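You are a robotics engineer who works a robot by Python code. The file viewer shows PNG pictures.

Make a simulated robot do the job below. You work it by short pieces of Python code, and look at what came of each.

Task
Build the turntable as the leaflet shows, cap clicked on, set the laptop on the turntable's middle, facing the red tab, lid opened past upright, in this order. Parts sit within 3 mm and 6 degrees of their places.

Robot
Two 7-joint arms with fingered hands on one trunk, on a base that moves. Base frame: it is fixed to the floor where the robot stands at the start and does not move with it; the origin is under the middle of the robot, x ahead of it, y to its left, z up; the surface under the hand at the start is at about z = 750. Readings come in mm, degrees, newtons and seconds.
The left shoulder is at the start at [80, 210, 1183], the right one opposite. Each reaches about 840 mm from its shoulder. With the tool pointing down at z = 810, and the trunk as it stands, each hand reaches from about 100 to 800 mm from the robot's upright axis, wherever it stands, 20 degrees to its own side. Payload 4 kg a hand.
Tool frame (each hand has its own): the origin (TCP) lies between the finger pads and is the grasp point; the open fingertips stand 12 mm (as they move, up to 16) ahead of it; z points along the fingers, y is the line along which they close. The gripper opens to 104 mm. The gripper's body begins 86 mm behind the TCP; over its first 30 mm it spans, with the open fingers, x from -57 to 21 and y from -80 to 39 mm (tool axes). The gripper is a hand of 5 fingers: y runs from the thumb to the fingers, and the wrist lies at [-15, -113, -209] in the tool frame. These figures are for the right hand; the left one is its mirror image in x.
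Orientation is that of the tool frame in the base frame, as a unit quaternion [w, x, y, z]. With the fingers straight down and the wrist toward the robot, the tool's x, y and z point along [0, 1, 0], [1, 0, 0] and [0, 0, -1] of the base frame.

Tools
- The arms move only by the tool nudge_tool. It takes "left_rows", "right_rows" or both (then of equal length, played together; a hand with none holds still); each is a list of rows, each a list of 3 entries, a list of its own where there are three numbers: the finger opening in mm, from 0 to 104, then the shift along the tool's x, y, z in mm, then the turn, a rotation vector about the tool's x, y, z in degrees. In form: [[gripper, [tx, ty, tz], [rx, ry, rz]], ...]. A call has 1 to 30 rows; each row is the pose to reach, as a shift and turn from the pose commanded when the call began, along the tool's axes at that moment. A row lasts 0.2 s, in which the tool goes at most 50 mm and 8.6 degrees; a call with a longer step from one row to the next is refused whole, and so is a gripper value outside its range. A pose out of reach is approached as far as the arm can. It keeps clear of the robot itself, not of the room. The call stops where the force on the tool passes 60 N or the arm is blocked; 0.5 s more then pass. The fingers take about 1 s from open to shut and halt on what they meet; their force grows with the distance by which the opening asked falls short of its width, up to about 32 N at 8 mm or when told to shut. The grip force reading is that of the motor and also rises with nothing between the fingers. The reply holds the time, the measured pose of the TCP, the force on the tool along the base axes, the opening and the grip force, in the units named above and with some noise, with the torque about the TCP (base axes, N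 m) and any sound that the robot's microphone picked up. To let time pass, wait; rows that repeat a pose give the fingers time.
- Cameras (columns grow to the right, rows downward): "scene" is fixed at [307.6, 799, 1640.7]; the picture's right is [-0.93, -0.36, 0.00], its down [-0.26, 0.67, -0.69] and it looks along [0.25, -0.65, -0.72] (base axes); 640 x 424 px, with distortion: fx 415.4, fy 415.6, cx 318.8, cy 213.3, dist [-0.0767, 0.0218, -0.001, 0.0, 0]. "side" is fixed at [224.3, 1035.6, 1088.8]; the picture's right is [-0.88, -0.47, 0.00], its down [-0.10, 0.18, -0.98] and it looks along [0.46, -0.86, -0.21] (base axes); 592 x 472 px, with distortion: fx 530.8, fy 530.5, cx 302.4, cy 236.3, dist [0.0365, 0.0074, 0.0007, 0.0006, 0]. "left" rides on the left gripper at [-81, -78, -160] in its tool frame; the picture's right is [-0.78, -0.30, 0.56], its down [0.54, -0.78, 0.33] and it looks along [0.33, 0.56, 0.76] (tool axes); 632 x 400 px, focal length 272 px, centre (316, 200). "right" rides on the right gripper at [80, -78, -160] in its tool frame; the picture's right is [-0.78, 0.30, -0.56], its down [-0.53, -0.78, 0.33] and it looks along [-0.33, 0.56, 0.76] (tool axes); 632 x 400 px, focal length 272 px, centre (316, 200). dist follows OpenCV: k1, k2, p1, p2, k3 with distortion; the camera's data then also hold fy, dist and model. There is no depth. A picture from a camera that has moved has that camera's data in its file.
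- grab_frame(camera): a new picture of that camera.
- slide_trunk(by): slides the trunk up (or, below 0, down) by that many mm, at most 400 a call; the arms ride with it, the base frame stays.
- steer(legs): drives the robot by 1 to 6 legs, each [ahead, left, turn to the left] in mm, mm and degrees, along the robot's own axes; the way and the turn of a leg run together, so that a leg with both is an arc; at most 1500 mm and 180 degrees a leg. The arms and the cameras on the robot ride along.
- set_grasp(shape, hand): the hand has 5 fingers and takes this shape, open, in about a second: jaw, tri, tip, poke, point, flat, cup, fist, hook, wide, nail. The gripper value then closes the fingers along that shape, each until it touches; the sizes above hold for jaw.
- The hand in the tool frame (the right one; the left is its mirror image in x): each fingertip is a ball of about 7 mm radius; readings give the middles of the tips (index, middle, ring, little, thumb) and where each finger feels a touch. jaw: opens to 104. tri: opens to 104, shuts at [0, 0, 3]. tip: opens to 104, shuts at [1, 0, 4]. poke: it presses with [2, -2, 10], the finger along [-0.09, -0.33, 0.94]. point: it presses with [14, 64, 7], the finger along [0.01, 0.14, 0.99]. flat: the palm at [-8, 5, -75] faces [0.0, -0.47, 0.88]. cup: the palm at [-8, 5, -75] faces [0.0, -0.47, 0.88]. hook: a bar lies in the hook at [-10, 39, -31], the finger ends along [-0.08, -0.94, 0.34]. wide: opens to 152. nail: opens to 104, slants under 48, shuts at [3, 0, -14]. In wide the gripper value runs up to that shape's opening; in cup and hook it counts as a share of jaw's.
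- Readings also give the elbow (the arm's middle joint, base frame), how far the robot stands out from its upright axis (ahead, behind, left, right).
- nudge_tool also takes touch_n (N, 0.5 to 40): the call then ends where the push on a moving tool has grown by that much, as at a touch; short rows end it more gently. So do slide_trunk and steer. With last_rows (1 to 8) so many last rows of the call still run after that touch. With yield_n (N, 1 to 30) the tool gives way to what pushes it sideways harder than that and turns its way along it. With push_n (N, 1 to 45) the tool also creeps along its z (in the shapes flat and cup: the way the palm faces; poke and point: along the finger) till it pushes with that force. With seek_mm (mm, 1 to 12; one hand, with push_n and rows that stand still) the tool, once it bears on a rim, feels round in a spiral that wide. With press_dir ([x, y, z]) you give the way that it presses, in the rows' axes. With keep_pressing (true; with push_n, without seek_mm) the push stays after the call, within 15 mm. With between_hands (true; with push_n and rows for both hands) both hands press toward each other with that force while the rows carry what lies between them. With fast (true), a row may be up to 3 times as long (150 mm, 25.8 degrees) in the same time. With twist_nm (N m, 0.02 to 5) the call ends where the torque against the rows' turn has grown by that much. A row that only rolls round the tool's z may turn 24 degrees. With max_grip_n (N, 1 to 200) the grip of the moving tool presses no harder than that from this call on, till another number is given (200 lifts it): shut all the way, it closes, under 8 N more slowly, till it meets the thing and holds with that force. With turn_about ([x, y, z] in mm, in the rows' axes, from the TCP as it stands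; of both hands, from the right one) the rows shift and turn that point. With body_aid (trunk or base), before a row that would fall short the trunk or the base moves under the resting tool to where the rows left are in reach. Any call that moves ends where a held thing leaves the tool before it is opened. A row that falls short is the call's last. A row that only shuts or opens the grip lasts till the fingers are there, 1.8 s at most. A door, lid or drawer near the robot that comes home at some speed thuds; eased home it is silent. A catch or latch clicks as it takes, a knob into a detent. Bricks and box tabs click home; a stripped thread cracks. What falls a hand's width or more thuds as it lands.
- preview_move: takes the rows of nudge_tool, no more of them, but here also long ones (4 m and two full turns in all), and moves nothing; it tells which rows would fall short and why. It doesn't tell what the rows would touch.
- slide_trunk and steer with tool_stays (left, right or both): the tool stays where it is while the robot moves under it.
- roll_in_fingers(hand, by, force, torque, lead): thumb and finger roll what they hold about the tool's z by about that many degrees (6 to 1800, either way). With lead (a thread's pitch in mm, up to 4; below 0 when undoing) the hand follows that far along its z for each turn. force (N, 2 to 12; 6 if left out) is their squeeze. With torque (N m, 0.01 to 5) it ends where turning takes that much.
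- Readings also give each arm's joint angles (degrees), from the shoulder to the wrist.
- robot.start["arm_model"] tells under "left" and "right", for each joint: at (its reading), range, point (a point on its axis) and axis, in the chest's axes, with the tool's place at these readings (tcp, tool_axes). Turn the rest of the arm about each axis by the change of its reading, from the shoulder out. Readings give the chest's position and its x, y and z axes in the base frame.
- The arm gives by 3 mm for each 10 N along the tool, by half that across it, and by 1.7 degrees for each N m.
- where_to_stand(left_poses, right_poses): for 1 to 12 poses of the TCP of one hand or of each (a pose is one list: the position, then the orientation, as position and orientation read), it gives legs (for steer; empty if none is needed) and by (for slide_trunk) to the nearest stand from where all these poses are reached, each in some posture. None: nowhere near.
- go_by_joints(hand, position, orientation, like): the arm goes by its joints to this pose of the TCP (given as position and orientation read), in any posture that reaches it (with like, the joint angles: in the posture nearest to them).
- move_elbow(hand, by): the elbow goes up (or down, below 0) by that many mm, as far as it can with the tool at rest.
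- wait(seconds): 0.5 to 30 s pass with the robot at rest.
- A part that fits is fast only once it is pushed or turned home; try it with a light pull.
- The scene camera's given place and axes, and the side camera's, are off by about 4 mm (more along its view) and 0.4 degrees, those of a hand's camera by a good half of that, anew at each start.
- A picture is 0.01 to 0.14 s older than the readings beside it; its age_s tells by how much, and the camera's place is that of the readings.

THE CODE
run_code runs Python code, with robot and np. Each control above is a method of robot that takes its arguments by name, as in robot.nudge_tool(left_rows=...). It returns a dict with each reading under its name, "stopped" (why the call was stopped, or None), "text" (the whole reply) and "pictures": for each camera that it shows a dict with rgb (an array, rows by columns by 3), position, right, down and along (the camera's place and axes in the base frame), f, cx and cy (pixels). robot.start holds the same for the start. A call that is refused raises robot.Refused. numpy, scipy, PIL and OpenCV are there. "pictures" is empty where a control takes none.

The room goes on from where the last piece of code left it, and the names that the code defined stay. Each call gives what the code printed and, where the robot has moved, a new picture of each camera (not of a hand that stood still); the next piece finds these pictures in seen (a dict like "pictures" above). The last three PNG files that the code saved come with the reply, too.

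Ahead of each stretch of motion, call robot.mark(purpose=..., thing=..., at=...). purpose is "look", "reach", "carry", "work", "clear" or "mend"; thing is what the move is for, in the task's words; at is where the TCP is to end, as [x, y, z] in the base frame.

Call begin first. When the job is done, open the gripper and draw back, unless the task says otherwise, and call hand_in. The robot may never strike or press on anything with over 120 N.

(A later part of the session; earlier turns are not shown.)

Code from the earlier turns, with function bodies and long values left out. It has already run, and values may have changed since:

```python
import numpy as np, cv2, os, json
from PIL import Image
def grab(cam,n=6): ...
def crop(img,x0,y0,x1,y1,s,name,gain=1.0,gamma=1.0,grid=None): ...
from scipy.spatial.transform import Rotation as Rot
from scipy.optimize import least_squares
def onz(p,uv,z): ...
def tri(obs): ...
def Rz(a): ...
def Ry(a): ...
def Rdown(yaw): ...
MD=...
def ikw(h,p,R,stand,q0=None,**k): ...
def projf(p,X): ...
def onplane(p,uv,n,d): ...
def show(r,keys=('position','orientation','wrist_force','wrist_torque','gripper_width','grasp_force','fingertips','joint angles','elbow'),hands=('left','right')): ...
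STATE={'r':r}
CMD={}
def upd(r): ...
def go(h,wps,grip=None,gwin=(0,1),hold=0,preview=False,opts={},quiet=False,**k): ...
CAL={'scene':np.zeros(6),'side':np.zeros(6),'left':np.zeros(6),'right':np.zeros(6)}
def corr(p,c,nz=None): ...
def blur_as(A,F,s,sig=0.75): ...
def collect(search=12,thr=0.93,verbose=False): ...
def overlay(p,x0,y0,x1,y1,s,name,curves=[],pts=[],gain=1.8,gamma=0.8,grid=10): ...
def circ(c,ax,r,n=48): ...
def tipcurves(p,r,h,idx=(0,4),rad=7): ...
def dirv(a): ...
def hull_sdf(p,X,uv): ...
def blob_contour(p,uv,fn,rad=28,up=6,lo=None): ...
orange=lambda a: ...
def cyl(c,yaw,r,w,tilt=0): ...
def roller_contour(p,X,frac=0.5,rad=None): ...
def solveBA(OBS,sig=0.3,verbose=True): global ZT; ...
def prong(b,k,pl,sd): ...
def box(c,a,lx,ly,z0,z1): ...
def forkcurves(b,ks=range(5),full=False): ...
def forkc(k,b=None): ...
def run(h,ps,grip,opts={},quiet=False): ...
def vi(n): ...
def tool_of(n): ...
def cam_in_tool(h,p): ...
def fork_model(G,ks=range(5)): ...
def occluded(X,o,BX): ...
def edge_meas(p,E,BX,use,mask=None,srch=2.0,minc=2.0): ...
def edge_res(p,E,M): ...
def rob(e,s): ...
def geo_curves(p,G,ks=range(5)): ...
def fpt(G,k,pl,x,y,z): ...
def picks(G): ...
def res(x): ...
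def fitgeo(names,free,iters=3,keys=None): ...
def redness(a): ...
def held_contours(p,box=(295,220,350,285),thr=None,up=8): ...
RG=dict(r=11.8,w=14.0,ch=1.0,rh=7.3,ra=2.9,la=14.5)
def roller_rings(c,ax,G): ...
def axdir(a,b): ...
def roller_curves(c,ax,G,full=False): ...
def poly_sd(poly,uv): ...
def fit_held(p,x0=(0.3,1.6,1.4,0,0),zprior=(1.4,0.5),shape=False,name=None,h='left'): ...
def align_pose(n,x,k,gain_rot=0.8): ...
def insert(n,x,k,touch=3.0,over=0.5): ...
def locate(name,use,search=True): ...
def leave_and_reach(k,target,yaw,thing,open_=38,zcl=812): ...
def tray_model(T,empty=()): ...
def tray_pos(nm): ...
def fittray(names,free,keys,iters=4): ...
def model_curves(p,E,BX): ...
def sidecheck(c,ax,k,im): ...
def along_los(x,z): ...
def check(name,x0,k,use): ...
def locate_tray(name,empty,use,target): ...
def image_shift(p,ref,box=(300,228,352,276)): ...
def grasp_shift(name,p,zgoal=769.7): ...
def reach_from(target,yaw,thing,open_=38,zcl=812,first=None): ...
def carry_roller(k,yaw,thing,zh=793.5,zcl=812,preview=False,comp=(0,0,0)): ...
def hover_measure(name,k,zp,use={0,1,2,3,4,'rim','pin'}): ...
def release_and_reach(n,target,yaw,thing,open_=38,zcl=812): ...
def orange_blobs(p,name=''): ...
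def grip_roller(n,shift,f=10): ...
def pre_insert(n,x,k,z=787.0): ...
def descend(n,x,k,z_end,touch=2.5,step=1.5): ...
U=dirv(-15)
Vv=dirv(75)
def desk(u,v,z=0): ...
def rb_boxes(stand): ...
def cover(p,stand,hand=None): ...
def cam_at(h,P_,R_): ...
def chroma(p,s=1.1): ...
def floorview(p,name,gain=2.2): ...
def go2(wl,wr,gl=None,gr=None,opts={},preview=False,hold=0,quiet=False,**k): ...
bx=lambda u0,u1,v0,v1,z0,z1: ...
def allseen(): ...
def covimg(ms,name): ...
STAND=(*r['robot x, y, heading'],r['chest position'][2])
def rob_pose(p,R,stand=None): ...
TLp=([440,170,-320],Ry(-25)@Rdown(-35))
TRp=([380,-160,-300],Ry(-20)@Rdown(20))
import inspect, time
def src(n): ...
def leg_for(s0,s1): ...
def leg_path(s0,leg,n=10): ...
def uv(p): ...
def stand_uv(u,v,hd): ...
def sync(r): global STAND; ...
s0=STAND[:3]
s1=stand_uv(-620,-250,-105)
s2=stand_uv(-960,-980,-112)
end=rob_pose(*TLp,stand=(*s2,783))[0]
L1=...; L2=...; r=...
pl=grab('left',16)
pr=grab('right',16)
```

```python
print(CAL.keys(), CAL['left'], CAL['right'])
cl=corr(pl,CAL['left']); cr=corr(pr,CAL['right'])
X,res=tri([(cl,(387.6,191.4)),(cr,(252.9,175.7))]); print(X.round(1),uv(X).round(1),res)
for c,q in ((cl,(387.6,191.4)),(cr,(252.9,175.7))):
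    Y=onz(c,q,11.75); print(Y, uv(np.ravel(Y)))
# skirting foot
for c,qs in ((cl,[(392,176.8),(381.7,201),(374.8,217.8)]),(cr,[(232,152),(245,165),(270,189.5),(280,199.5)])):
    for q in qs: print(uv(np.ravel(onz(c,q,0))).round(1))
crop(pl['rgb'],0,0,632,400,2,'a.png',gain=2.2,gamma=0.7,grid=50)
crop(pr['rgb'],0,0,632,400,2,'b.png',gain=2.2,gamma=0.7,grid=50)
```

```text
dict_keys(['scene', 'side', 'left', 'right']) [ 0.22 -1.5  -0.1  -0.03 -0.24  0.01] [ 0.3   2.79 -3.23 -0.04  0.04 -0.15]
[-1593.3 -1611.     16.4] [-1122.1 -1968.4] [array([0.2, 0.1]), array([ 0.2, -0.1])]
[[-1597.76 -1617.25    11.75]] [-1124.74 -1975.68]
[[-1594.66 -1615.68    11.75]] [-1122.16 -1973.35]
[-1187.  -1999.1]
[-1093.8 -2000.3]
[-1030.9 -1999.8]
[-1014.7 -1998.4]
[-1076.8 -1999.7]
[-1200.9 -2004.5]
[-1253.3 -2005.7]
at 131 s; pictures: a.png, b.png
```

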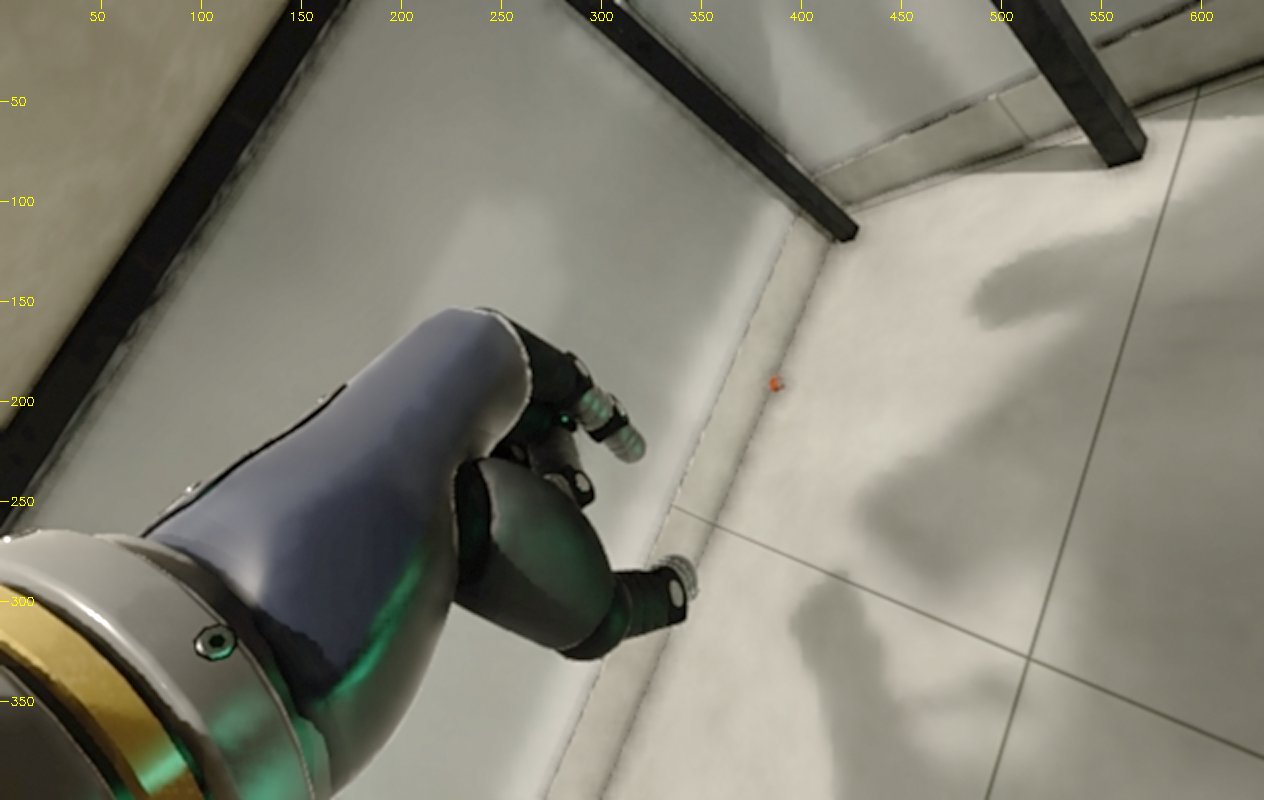

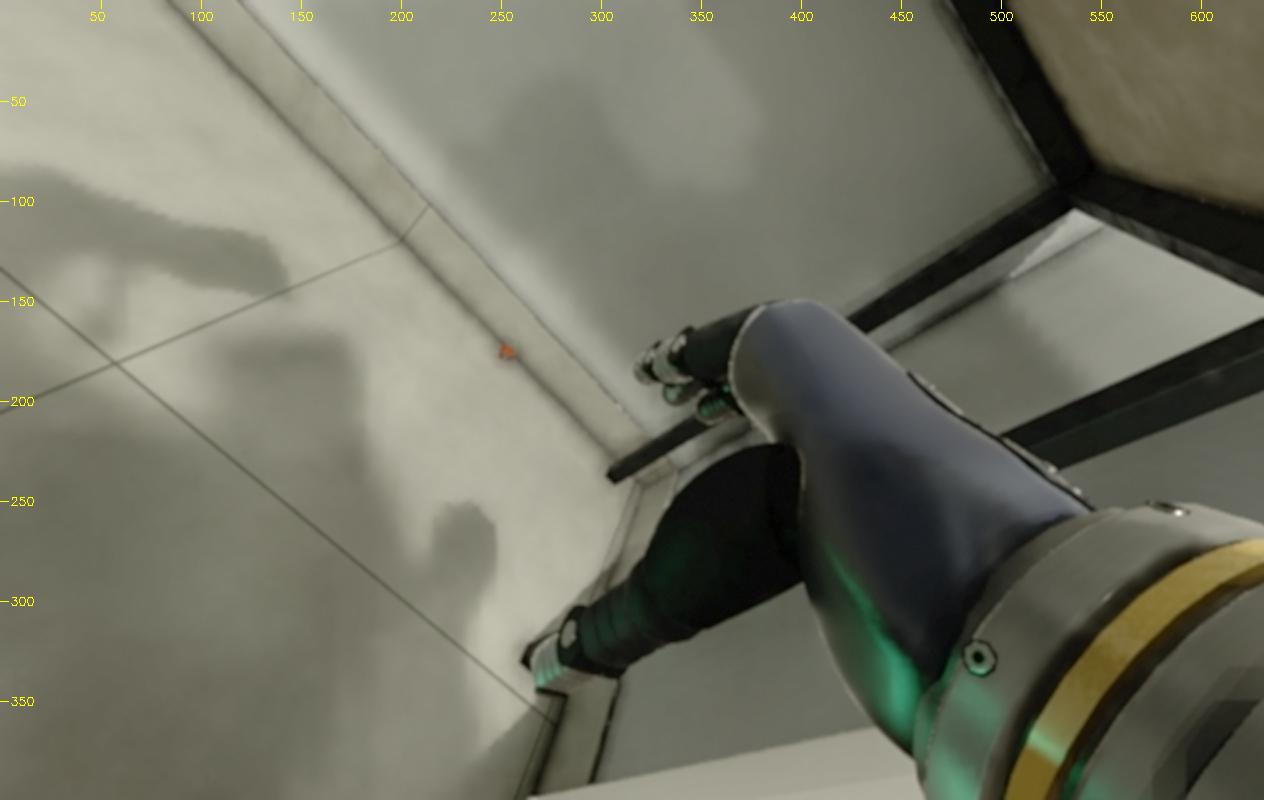

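```python
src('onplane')
def duv(X): X=np.ravel(X); return np.r_[uv(X),X[2]].round(0)
for c,qs in ((cl,[(423,121),(429,116),(417,119),(556,83),(571,78),(573,70)]),(cr,[(307,241),(303,237)])):
    for q in qs: print(q,duv(onz(c,q,0)))
for vv in (-1950,-1980):
  print('plane',vv)
  for c,qs in ((cl,[(2,265),(100,112),(175,0),(2,215),(146,0)]),(cr,[(470,0),(528,90),(502,0),(545,84)])):
    for q in qs: print(q,duv(onplane(c,q,Vv,vv)))
print('side apron')
for q in [(540,104),(632,148),(547,85),(632,112)]: print(q,duv(onplane(cr,q,U,-1400)))
print('skirting top')
for q in [(336,252),(397,106)]: print(duv(onplane(cl,q,Vv,-1999)))
print(duv(cl['position']),duv(cr['position']))
```

```text
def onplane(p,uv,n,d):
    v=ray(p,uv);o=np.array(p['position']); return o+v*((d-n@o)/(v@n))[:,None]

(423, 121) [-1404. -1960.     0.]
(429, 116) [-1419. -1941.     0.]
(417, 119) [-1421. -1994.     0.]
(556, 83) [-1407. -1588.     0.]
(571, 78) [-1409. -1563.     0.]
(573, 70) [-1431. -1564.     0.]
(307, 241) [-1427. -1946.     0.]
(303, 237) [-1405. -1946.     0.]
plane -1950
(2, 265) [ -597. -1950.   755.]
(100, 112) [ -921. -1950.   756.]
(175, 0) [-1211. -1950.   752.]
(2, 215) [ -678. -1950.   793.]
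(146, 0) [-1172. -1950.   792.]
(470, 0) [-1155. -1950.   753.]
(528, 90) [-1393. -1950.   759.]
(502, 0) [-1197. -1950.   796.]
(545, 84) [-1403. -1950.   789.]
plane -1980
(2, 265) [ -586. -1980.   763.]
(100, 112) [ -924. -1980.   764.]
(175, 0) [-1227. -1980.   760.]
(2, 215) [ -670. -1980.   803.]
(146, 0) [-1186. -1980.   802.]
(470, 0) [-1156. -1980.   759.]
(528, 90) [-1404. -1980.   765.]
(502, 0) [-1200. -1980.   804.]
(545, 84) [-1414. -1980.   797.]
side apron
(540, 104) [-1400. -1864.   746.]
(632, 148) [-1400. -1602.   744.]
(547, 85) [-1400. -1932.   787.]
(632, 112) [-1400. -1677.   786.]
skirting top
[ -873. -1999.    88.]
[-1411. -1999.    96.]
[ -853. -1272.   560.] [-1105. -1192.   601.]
at 131 s; pictures: none, as the robot has not moved
```

```python
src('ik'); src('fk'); print(MD['left']['range'] if 'range' in MD['left'] else MD['left'].keys())
RXn=desk(-1123,-1973,12)
def Rwall(th,yaw=165): return Rot.from_rotvec(-U*th,degrees=True).as_matrix()@Rdown(yaw)
print(Rwall(40)[:,2]@Vv)
q0=np.array(STATE['r']['left_joint angles'])
rng=np.random.default_rng(0)
res=[]
t0=time.time()
for th in (30,40,50):
  for hd in (-105,-120,-135):
    for sv in (-1470,):
      for su in (-1050,-1000,-950,-900):
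        sh=Rz(hd)@np.array([77,210,0]); b=desk(su,sv)-sh
        st=(b[0],b[1],hd,626)
        q,e,m,pts=ikw('left',RXn,Rwall(th),st,q0)
        res.append((th,hd,sv,su,uv(b).round(0),np.round(e,1),round(m,1),q.round(0)))
        print(res[-1])
print(time.time()-t0)
```

```text
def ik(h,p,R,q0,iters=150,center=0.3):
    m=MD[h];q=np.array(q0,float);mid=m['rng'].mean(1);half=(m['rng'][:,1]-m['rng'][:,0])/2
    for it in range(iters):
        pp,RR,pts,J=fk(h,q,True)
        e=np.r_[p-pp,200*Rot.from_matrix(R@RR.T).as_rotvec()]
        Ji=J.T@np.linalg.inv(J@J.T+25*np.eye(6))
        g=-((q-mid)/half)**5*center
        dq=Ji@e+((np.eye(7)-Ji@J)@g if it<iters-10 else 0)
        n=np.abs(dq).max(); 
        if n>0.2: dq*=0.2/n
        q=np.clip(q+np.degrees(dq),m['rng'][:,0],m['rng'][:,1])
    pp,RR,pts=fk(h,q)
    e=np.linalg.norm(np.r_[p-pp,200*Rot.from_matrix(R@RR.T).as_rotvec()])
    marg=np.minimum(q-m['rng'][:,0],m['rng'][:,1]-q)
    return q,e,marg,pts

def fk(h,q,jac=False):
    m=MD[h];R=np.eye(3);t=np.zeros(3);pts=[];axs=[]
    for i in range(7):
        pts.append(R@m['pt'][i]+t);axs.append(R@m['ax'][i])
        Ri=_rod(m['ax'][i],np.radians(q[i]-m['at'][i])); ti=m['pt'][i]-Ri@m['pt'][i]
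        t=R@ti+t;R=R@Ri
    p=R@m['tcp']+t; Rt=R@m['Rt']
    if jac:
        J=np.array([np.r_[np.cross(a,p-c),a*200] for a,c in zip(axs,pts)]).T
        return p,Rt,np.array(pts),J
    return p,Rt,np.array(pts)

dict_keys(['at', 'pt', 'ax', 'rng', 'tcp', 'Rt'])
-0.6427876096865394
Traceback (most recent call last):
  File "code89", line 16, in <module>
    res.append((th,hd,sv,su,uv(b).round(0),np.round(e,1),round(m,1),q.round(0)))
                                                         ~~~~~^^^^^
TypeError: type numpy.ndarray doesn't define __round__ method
at 131 s; pictures: none, as the robot has not moved
```

```python
print(MD['left']['rng'].tolist()); print(MD['left']['pt'].round(0).tolist())
res=[]
t0=time.time()
seeds=[q0,np.array([-20,20,0,30,0,0,0.]),np.array([-20,10,60,30,-60,30,-60.]),np.array([-20,10,-60,30,60,-30,60.])]
def best_ik(h,p,R,st,seeds=seeds):
    out=[]
    for s in seeds:
        q,e,m,pts=ikw(h,p,R,st,s,iters=80); out.append((e>2,-m.min() if e<=2 else e,q,e,m,pts))
    out.sort(key=lambda x:(x[0],x[1])); return out[0][2:]
for th in (30,40,50):
  for hd in (-105,-125):
    for sv in (-1470,):
      for su in (-1050,-1000,-950):
        sh=Rz(hd)@np.array([77,210,0]); b=desk(su,sv)-sh
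        st=(b[0],b[1],hd,626)
        q,e,m,pts=best_ik('left',RXn,Rwall(th),st)
        print(th,hd,sv,su,uv(b).round(0),np.round(e,1),m.min().round(1),m.argmin(),q.round(0))
print(time.time()-t0)
```

```text
[[-107.0, 107.0], [-66.0, 124.0], [-147.0, 147.0], [2.0, 147.0], [-164.0, 164.0], [-115.0, 115.0], [-172.0, 172.0]]
[[77.0, 210.0, 70.0], [77.0, 210.0, 0.0], [134.0, 203.0, -68.0], [254.0, 189.0, -242.0], [284.0, 178.0, -149.0], [384.0, 149.0, 26.0], [426.0, 149.0, -29.0]]
30 -105 -1470 -1050 [-1260. -1393.] 0.0 9.2 3 [ 10.  39. -33.  11. -87.  42.  29.]
30 -105 -1470 -1000 [-1210. -1393.] 0.0 10.7 3 [  3.  38. -32.  13. -87.  38.  33.]
30 -105 -1470 -950 [-1160. -1393.] 0.0 7.2 3 [ -5.  40. -28.   9. -86.  33.  34.]
30 -125 -1470 -1050 [-1221. -1326.] 0.0 9.3 3 [ 30.  39. -34.  11. -86.  42.  29.]
30 -125 -1470 -1000 [-1171. -1326.] 0.0 10.7 3 [ 24.  38. -32.  13. -87.  38.  33.]
30 -125 -1470 -950 [-1121. -1326.] 0.0 7.3 3 [ 15.  40. -28.   9. -86.  33.  34.]
40 -105 -1470 -1050 [-1260. -1393.] 0.0 16.3 3 [ 11.  32. -23.  18. -88.  40.  15.]
40 -105 -1470 -1000 [-1210. -1393.] 0.0 17.4 3 [  3.  31. -19.  19. -88.  35.  18.]
40 -105 -1470 -950 [-1160. -1393.] 0.0 14.8 3 [ -6.  33. -15.  17. -86.  30.  17.]
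40 -125 -1470 -1050 [-1221. -1326.] 0.0 16.4 3 [ 31.  32. -22.  18. -88.  40.  15.]
40 -125 -1470 -1000 [-1171. -1326.] 0.0 17.4 3 [ 23.  31. -19.  19. -88.  35.  18.]
40 -125 -1470 -950 [-1121. -1326.] 0.0 14.9 3 [ 14.  33. -15.  17. -86.  30.  18.]
50 -105 -1470 -1050 [-1260. -1393.] 0.0 15.1 3 [ 19.  32. -61.  17. -35.  35. -12.]
50 -105 -1470 -1000 [-1210. -1393.] 0.0 16.3 3 [ 11.  31. -56.  18. -33.  30. -13.]
50 -105 -1470 -950 [-1160. -1393.] 0.0 13.6 3 [ -0.  32. -47.  16. -30.  26. -17.]
50 -125 -1470 -1050 [-1221. -1326.] 0.0 15.2 3 [ 40.  33. -66.  17. -30.  35. -13.]
50 -125 -1470 -1000 [-1171. -1326.] 0.0 16.3 3 [ 32.  32. -62.  18. -27.  30. -15.]
50 -125 -1470 -950 [-1121. -1326.] 0.0 13.7 3 [ 21.  32. -53.  16. -24.  26. -18.]
9.841835975646973
at 131 s; pictures: none, as the robot has not moved
```

```python
hd=-150; sh=Rz(hd)@np.array([77,210,0]); b=desk(-940,-1480)-sh; SF=(b[0],b[1],hd,626); print(uv(b))
for th in (30,35,40,45):
    q,e,m,pts=best_ik('left',RXn,Rwall(th),SF); print(th,round(e,1),m.min().round(1),q.round(0),[duv(p).tolist() for p in pts[[1,3,5]]])
qr=np.array(STATE['r']['right_joint angles'])
for a,l,z,yaw in [(350,10,-290,60),(350,0,-290,70),(340,20,-280,50),(360,20,-280,65)]:
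    p,R=rob_pose([a,l,z],Rz(yaw)@Ry(-15)@Rdown(0),SF)
    q,e,m,pts=ikw('right',p,R,SF,qr)
    c=cam_at('right',p,R)
    print(a,l,z,yaw,round(e,1),m.min().round(1),q.round(0),duv(p),[duv(x).tolist() for x in pts[[1,3,5]]],'cam',duv(c['position']),projf(c,RXn).round(0))
    go('right',[rob_pose([a,l,z],Rz(yaw)@Ry(-15)@Rdown(0))],preview=True)
```

```text
[-1034.05 -1277.06]
30 0.0 13.7 [ 41.  37. -31.  16. -89.  31.  40.] [[-940.0, -1480.0, 626.0], [-941.0, -1647.0, 376.0], [-1010.0, -1881.0, 201.0]]
35 0.0 17.5 [ 41.  33. -24.  20. -90.  29.  32.] [[-940.0, -1480.0, 626.0], [-943.0, -1628.0, 365.0], [-1010.0, -1865.0, 192.0]]
40 0.0 19.3 [ 38.  30. -14.  21. -90.  28.  21.] [[-940.0, -1480.0, 626.0], [-950.0, -1612.0, 356.0], [-1010.0, -1850.0, 182.0]]
45 0.0 19.5 [ 51.  35. -76.  21. -12.  20.  -9.] [[-940.0, -1480.0, 626.0], [-904.0, -1644.0, 377.0], [-1010.0, -1836.0, 171.0]]
350 10 -290 60 0.0 19.9 [ -86.   74.  114.  124.  -13.  -95. -106.] [-1274. -1532.   336.] [[-1237.0, -1183.0, 626.0], [-1034.0, -1391.0, 549.0], [-1331.0, -1377.0, 509.0]] cam [-1227. -1398.   471.] [[254. 154.]]
7 every row is in reach
right fingertips at the last pose, as now bent (base frame): [[-1266.0, -1066.0, 504.0], [-1279.0, -1078.0, 504.0], [-1293.0, -1087.0, 508.0], [-1309.0, -1091.0, 525.0], [-1340.0, -980.0, 475.0]]
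350 0 -290 70 0.0 9.7 [ -76.   75.  113.  120.  -20. -105. -118.] [-1282. -1525.   336.] [[-1237.0, -1183.0, 626.0], [-1071.0, -1424.0, 558.0], [-1364.0, -1382.0, 509.0]] cam [-1258. -1385.   471.] [[279. 169.]]
8 every row is in reach
right fingertips at the last pose, as now bent (base frame): [[-1269.0, -1055.0, 504.0], [-1279.0, -1068.0, 504.0], [-1292.0, -1080.0, 508.0], [-1307.0, -1087.0, 525.0], [-1357.0, -983.0, 475.0]]
340 20 -280 50 0.0 13.4 [ -94.   84.  119.  129.  -13.  -80. -105.] [-1260. -1532.   346.] [[-1237.0, -1183.0, 626.0], [-1001.0, -1368.0, 603.0], [-1289.0, -1370.0, 519.0]] cam [-1190. -1408.   481.] [[228. 144.]]
6 every row is in reach
right fingertips at the last pose, as now bent (base frame): [[-1261.0, -1067.0, 515.0], [-1275.0, -1076.0, 514.0], [-1291.0, -1083.0, 518.0], [-1307.0, -1084.0, 536.0], [-1319.0, -970.0, 485.0]]
360 20 -280 65 0.0 16.6 [ -82.   75.  110.  121.  -18.  -98. -108.] [-1274. -1546.   346.] [[-1237.0, -1183.0, 626.0], [-1046.0, -1406.0, 557.0], [-1345.0, -1397.0, 519.0]] cam [-1239. -1408.   481.] [[263. 166.]]
8 every row is in reach
right fingertips at the last pose, as now bent (base frame): [[-1257.0, -1076.0, 515.0], [-1269.0, -1088.0, 514.0], [-1282.0, -1099.0, 518.0], [-1298.0, -1104.0, 536.0], [-1338.0, -997.0, 485.0]]
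at 131 s; pictures: scene, side
```

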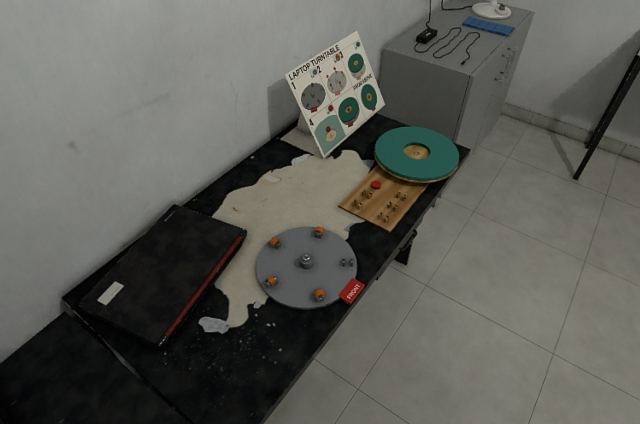

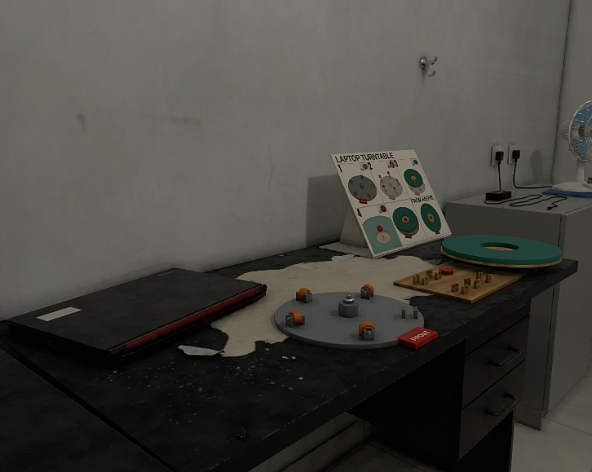

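```python
robot.mark(purpose='mend',thing='fallen roller',at=[float(x) for x in rob_pose([450,260,-340],np.eye(3),SF)[0]])
r=sync(robot.slide_trunk(by=-155)); print(r['trunk travel left (down, up)'])
Rl=Rz(-SF[2])@Rwall(40)
r=go2([rob_pose([450,260,-340],Rl)],[rob_pose([350,10,-285],Rz(55)@Ry(-15)@Rdown(0))]); sync(r); print(r['stands out'],r['trunk travel left (down, up)'])
L=leg_for(STAND[:3],SF[:3]); print(L)
for s in leg_path(STAND[:3],L,5):
    st=(*s,STAND[3]); print(uv(np.array(s)).round(0),round(s[2],0),[duv(rob_pose(p,np.eye(3),st)[0]).tolist() for p in ([77,210,0],[77,-210,0],[350,10,-285],[450,260,-340])])
```

```text
STAND (-1181.7, -698.3, -112.3, 626.4) uv [-961. -980.] stopped None
[-1.0, 839.0]
t 136.5 stopped None base [-1181.7, -698.3, -112.3] chest [-1182.2, -700.1, 628.5]
  left {'position': [-1112.4, -1214.4, 286.9], 'orientation': [0.19, 0.782, -0.521, 0.283], 'wrist_force': [0.1, 0.2, -0.5], 'wrist_torque': [-0.02, 0.0, 0.01], 'gripper_width': 39.2, 'grasp_force': 0.1, 'fingertips': [[-0.8, 27.4, 4.2], [8.7, -4.1, -47.1], [24.0, -6.6, -55.7], [36.0, -8.0, -61.3], [-0.9, -27.1, 3.2]], 'joint angles': [0.5, -9.7, 10.5, 119.6, 15.4, -59.3, -70.4], 'elbow': [-998.1, -786.7, 333.9]}
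  right {'position': [-1307.5, -1026.0, 340.4], 'orientation': [0.125, 0.952, 0.278, 0.037], 'wrist_force': [-0.2, 0.2, 0.4], 'wrist_torque': [-0.01, 0.0, 0.01], 'gripper_width': 103.6, 'grasp_force': 0.1, 'fingertips': [[5.6, 58.4, 3.0], [-10.6, 58.7, 3.8], [-27.6, 59.0, 0.1], [-42.9, 57.1, -19.6], [0.1, -59.6, 2.1]], 'joint angles': [-86.2, 82.4, 119.3, 127.0, -14.8, -87.8, -111.2], 'elbow': [-1130.8, -807.2, 597.9]}
  ["left joints allow a turn about the tool's z of: [70.0, -50.0]", "right joints allow a turn about the tool's z of: [10.0, -80.0]"]
   left rows 6 err [-0.5 -1.1  0.5] [ 0.06  0.17 -0.09]
   right rows 6 err [-2.2 -0.1 -1. ] [ 0.05 -0.03 -0.14]
STAND (-1181.7, -698.3, -112.3, 628.5) uv [-961. -980.] stopped None
[480.0, 270.0, 299.0, 278.0] [-1.0, 839.0]
[304.11876678251866, 66.11540460889536, -37.7]
[ -959. -1043.] -120.0 [[-776.0, -1171.0, 628.0], [-1182.0, -1063.0, 628.0], [-1039.0, -1383.0, 344.0], [-823.0, -1544.0, 289.0]]
[ -966. -1104.] -127.0 [[-801.0, -1256.0, 628.0], [-1190.0, -1096.0, 628.0], [-1090.0, -1432.0, 344.0], [-897.0, -1619.0, 289.0]]
[ -981. -1165.] -135.0 [[-838.0, -1336.0, 628.0], [-1202.0, -1127.0, 628.0], [-1147.0, -1473.0, 344.0], [-980.0, -1684.0, 288.0]]
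[-1004. -1223.] -142.0 [[-884.0, -1411.0, 628.0], [-1217.0, -1156.0, 628.0], [-1209.0, -1507.0, 343.0], [-1071.0, -1738.0, 288.0]]
[-1034. -1277.] -150.0 [[-940.0, -1480.0, 628.0], [-1237.0, -1183.0, 628.0], [-1274.0, -1532.0, 344.0], [-1168.0, -1779.0, 288.0]]
at 136 s; pictures: scene, right, left, side
```

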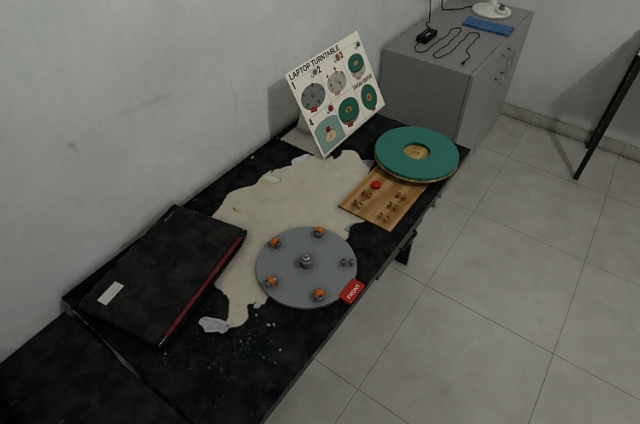

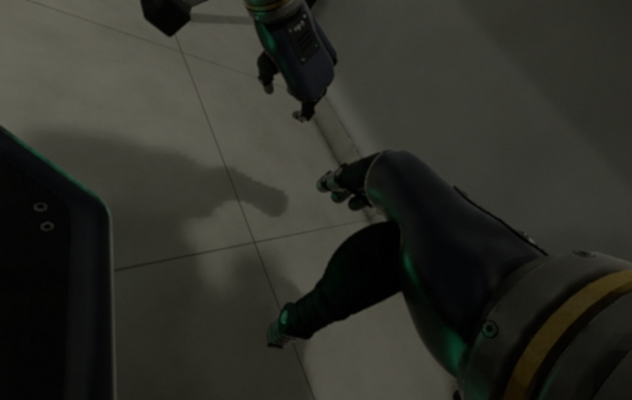

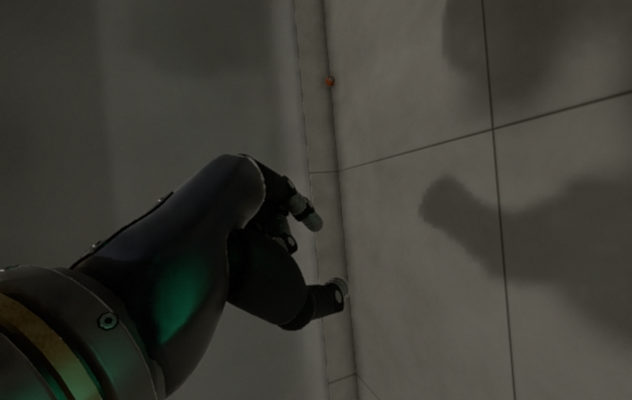

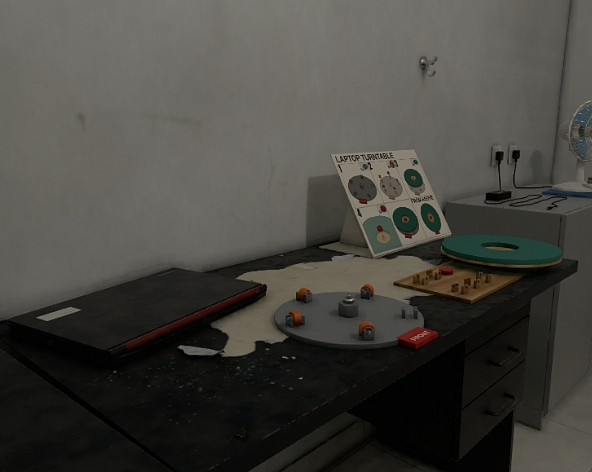

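```python
VL=[corr(grab('left',8),CAL['left'])]
r=sync(robot.steer(legs=[L])); show(r)
pl=grab('left',12); pr=grab('right',12)
cl=corr(pl,CAL['left']); cr=corr(pr,CAL['right'])
a=projf(cl,RXn)[0]; b=projf(cr,RXn)[0]; print(a,b)
crop(pl['rgb'],int(a[0])-40,int(a[1])-35,int(a[0])+40,int(a[1])+35,12,'a.png',gain=3,gamma=0.8,grid=10)
crop(pr['rgb'],int(b[0])-30,int(b[1])-27,int(b[0])+30,int(b[1])+27,14,'b.png',gain=3,gamma=0.8,grid=10)
```

```text
STAND (-1329.9, -967.2, -149.7, 629.2) uv [-1034. -1278.] stopped None
t 138.8 stopped None base [-1329.9, -967.2, -149.7] chest [-1331.4, -967.0, 629.2]
  left {'position': [-1585.6, -1418.1, 286.9], 'orientation': [-0.27, -0.576, 0.743, -0.208], 'wrist_force': [-0.9, -0.1, 0.0], 'wrist_torque': [-0.01, 0.02, -0.01], 'gripper_width': 39.2, 'grasp_force': 0.0, 'fingertips': [[-0.8, 27.4, 4.2], [8.7, -4.1, -47.1], [24.0, -6.6, -55.7], [36.0, -8.0, -61.3], [-0.9, -27.1, 3.2]], 'joint angles': [0.5, -9.6, 10.5, 119.6, 15.5, -59.4, -70.4], 'elbow': [-1234.7, -1146.6, 336.3]}
  right {'position': [-1625.5, -1150.0, 341.4], 'orientation': [0.13, 0.991, -0.04, -0.005], 'wrist_force': [-0.2, 1.0, 0.2], 'wrist_torque': [0.01, 0.03, 0.01], 'gripper_width': 103.6, 'grasp_force': 0.0, 'fingertips': [[5.6, 58.4, 3.0], [-10.6, 58.7, 3.8], [-27.6, 59.0, 0.1], [-42.9, 57.1, -19.6], [0.1, -59.6, 2.1]], 'joint angles': [-86.2, 82.4, 119.3, 127.1, -14.8, -87.9, -111.3], 'elbow': [-1357.6, -1085.1, 599.2]}
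[463.79 309.71] [242.19 145.34]
at 139 s; pictures: scene, right, left, side, a.png, b.png
```

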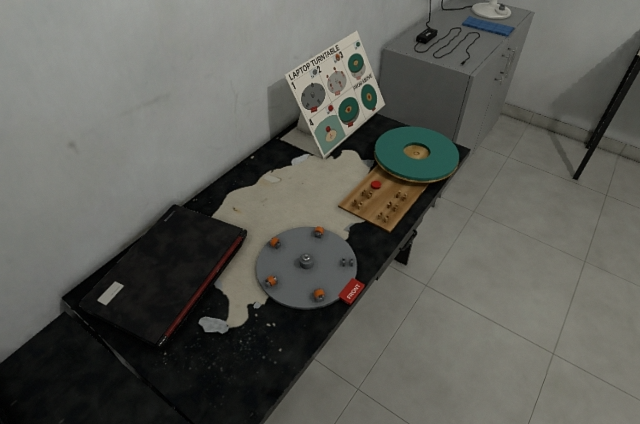

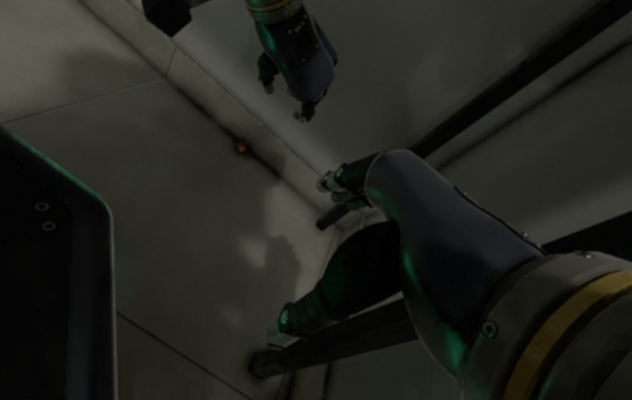

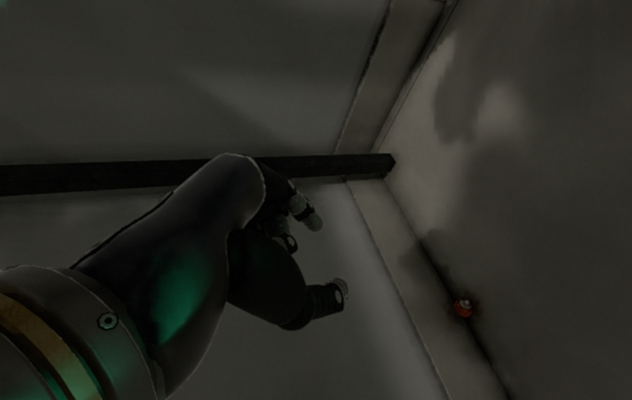

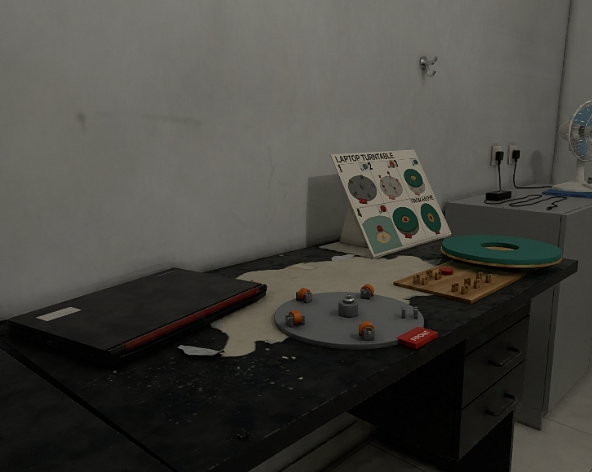

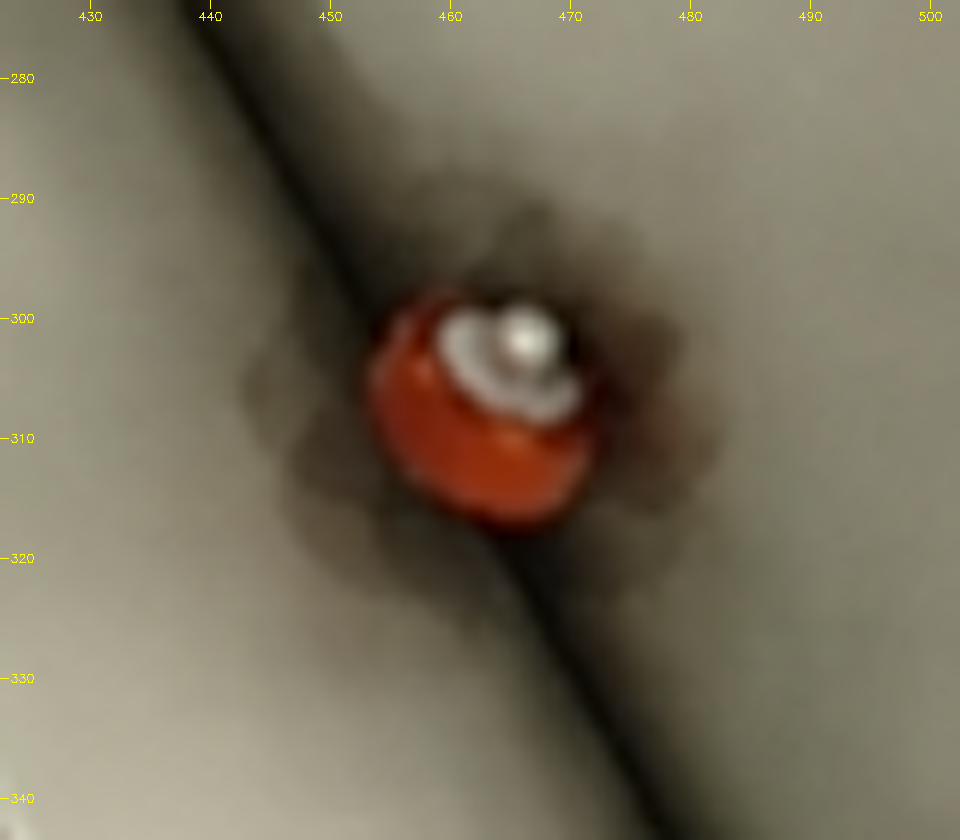

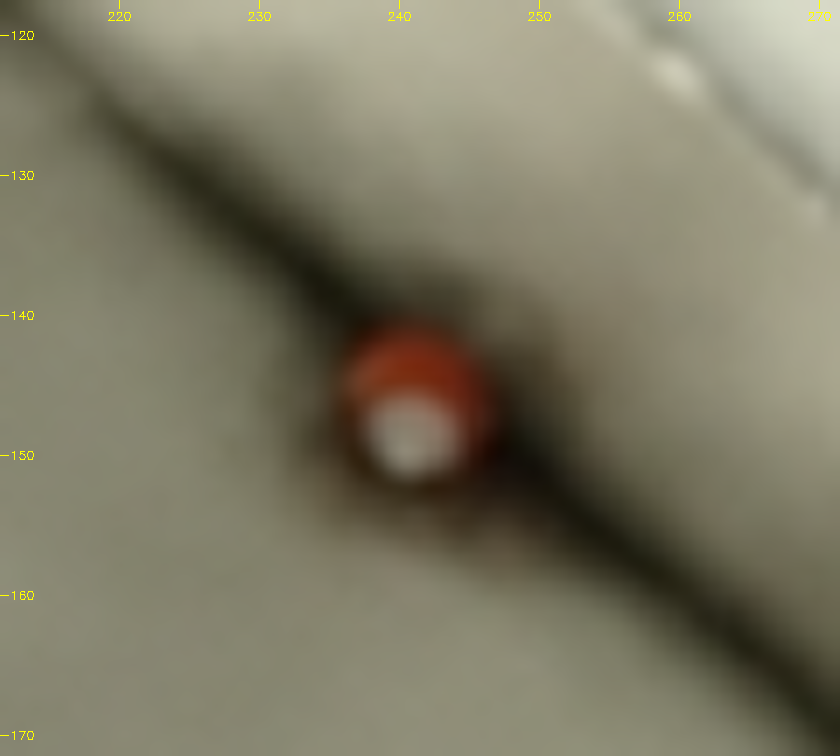

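```python
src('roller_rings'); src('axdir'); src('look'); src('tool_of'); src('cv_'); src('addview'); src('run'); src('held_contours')
def floor_fit(views,x0,tip=None,freez=False):
    fn=lambda a:(a[...,0]-1.45*a[...,1])
    cons=[]
    for v in views:
        u=projf(v,np.array([x0[0],x0[1],RG['r']]))[0]; sc=v['f']/((np.array([x0[0],x0[1],12])-v['position'])@v['along']); rad=int(20*sc*1.4+5)
        a=v['rgb'][max(0,int(u[1])-rad):int(u[1])+rad,max(0,int(u[0])-rad):int(u[0])+rad]; top=np.percentile(fn(a),96)
        cons.append(blob_contour(v,u,lambda a:fn(a)-0.3*top,rad))
    return cons
cons=floor_fit([cl,cr],RXn)
def showfit(v,c,ax,con=None,rad=22,s=14,gain=3):
    u=projf(v,c)[0].astype(int); im=overlay(v,u[0]-rad,u[1]-rad,u[0]+rad,u[1]+rad,s,None,roller_curves(c,ax,RG),gain=gain,grid=5)
    if con is not None:
        for q in con: cv2.circle(im,tuple(((q-[u[0]-rad,u[1]-rad]+0.5)*s).astype(int).tolist()),1,(0,255,0),-1)
    return im
# manual: centre of outline and axle tip
def res(x):
    c=np.array([x[0],x[1],x[3]]); ax=-dirv(x[2]); out=[]
    for v,cen,tip,w in ((cl,(463.0,307.3),(466.3,301.8),1),(cr,(241.3,146.3),None,1)):
        out+=list((projf(v,c)[0]-cen)*w)
        if tip: out+=list(projf(v,c-ax*14.5)[0]-tip)
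    return np.r_[out,(x[3]-11.73)/1.5]
sol=least_squares(res,[RXn[0],RXn[1],105,11.7]); x=sol.x; print(x,uv(x),sol.fun.round(1))
c=np.array([x[0],x[1],x[3]]); ax=-dirv(x[2])
Image.fromarray(np.hstack([showfit(cl,c,ax,cons[0]),showfit(cr,c,ax,cons[1])])).save('a.png')
for v,qs in ((cl,[(440,276),(450,293),(467,324),(477,342)]),(cr,[(222,128),(232,135.5),(255,155),(268,167)])):
    print([uv(np.ravel(onz(v,q,0))).round(1).tolist() for q in qs])
```

```text
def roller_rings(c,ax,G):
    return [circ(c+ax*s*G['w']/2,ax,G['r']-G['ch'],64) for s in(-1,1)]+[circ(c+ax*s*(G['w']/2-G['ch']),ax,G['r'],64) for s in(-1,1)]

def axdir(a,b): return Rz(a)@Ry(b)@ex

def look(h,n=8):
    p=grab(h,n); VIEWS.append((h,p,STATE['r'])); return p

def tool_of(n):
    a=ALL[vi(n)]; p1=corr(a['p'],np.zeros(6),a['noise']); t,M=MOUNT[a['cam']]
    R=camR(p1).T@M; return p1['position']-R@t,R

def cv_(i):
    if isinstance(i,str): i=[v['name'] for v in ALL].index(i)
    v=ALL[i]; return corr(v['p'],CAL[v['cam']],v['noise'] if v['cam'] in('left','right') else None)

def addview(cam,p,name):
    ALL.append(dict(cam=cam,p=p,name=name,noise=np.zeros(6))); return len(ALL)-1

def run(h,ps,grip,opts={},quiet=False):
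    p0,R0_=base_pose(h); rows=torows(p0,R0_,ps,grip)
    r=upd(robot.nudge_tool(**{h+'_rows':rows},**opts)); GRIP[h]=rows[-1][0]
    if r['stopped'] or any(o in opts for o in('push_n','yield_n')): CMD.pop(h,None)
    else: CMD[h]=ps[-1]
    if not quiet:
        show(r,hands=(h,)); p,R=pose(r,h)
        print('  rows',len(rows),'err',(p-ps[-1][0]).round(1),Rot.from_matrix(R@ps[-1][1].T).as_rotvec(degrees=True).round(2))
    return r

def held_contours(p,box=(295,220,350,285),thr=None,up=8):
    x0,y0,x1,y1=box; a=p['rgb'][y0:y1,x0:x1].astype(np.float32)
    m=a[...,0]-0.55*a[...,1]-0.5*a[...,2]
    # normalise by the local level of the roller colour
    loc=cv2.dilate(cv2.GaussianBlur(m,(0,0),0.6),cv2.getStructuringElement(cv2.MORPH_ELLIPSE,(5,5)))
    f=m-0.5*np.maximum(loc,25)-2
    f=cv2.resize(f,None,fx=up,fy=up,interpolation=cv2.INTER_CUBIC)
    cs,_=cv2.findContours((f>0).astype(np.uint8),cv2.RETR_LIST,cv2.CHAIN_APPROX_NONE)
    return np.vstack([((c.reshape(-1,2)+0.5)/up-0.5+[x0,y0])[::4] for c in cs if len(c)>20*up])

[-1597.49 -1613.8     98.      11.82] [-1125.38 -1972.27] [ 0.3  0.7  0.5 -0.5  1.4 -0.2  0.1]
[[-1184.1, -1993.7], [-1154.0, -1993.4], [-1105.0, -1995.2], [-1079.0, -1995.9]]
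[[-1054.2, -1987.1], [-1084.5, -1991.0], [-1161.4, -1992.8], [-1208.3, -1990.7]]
at 139 s; pictures: a.png
```

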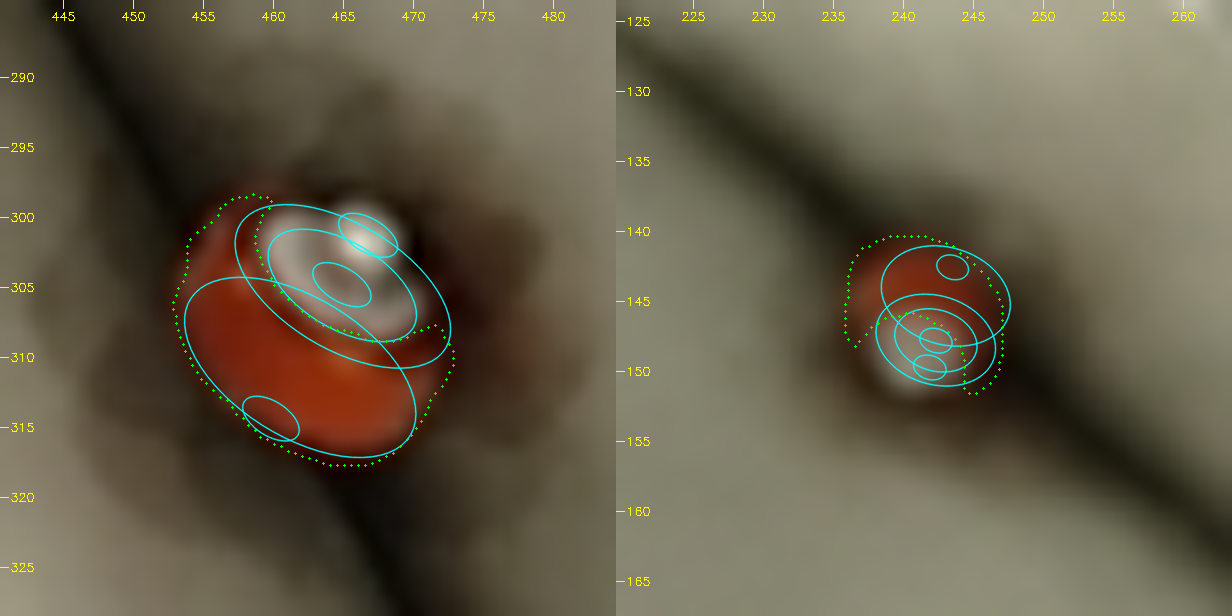

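```python
RC=np.array([x[0],x[1],11.73]); 
def Rt_(yaw,th): return Rdown(yaw)@Ry(th)
Rg=Rt_(188,45); tipmid=np.array([-0.8,0.2,3.7])
Pg=RC-Rg@tipmid
print(duv(Pg), Rg[:,2]@Vv)
for nm,pt,rad in (('midPIP',(9,15,-19),8.5),('ringPIP',(25,14,-24),8.5),('litPIP',(40,13,-36),8),('litMCP',(46,25,-70),11),('idx',(-0.8,26,4),7),('idxDIP',(-1,33,-14),8),('cam',(-81,-78,-160),30)):
    X=Pg+Rg@np.array(pt,float); print(nm,'wall gap',round(uv(X)[1]-rad+1993,1),'floor gap',round(X[2]-rad,1))
Pp=Pg-Rg[:,2]*40+[0,0,6]
q,e,m,pts=best_ik('left',Pg,Rg,STAND); print(e,m.min(),q.round(0))
go('left',[(Pp,Rg),(Pg,Rg)],grip=36,preview=True)
```

```text
[-1126. -1970.    15.] -0.6508952239913497
midPIP wall gap 14.8 floor gap 26.2
ringPIP wall gap 8.1 floor gap 41.1
litPIP wall gap 7.0 floor gap 60.7
litMCP wall gap 17.5 floor gap 85.9
idx wall gap 3.5 floor gap 4.5
idxDIP wall gap 11.6 floor gap 16.1
cam wall gap 180.0 floor gap 40.8
1.9816173432668087e-13 25.94354963280533 [ 28.  24. -16.  28.  34.   5. -83.]
10 every row is in reach
left fingertips at the last pose, as now bent (base frame): [[-1624.0, -1619.0, 12.0], [-1597.0, -1584.0, 55.0], [-1594.0, -1590.0, 71.0], [-1592.0, -1593.0, 84.0], [-1571.0, -1610.0, 12.0]]
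at 139 s; pictures: scene, side
```

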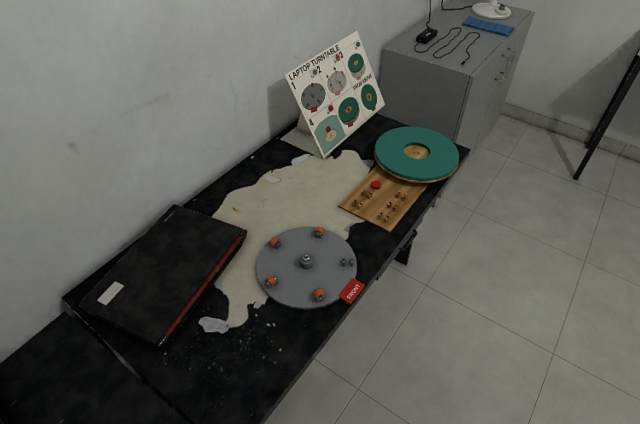

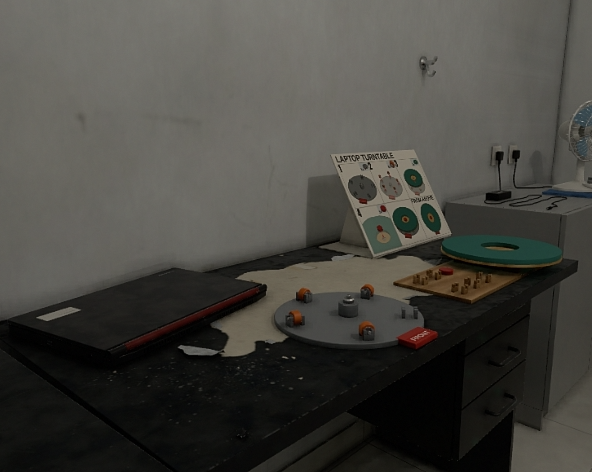

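```python
robot.mark(purpose='mend',thing='fallen roller',at=[float(v) for v in Pg])
VF=[cl]
r=go('left',[(Pp,Rg)],grip=34)
pl=grab('left',16); pr=grab('right',12)
cl2=corr(pl,CAL['left']); cr2=corr(pr,CAL['right'])
Image.fromarray(np.hstack([showfit(cl2,RC,ax,rad=32,s=10),showfit(cr2,RC,ax,rad=32,s=10)])).save('a.png')
```

```text
t 141.1 stopped None base [-1329.9, -967.3, -149.7] chest [-1331.6, -967.3, 629.2]
  left {'position': [-1599.1, -1587.1, 47.6], 'orientation': [0.251, 0.697, -0.607, 0.287], 'wrist_force': [-0.5, -0.4, 0.0], 'wrist_torque': [0.01, 0.02, 0.01], 'gripper_width': 34.2, 'grasp_force': 0.0, 'fingertips': [[0.2, 25.4, 3.2], [8.7, -4.1, -47.1], [24.8, -6.9, -55.6], [36.0, -8.0, -61.3], [0.4, -25.6, 3.0]], 'joint angles': [9.3, 14.0, 15.0, 48.1, 7.2, -6.2, -70.8], 'elbow': [-1337.7, -1218.5, 334.4]}
  ["left joints allow a turn about the tool's z of: [100.0, -60.0]"]
  rows 9 err [ 2.4 -3.4 -1.6] [ 0.15  0.11 -0.14]
at 141 s; pictures: scene, left, side, a.png
```

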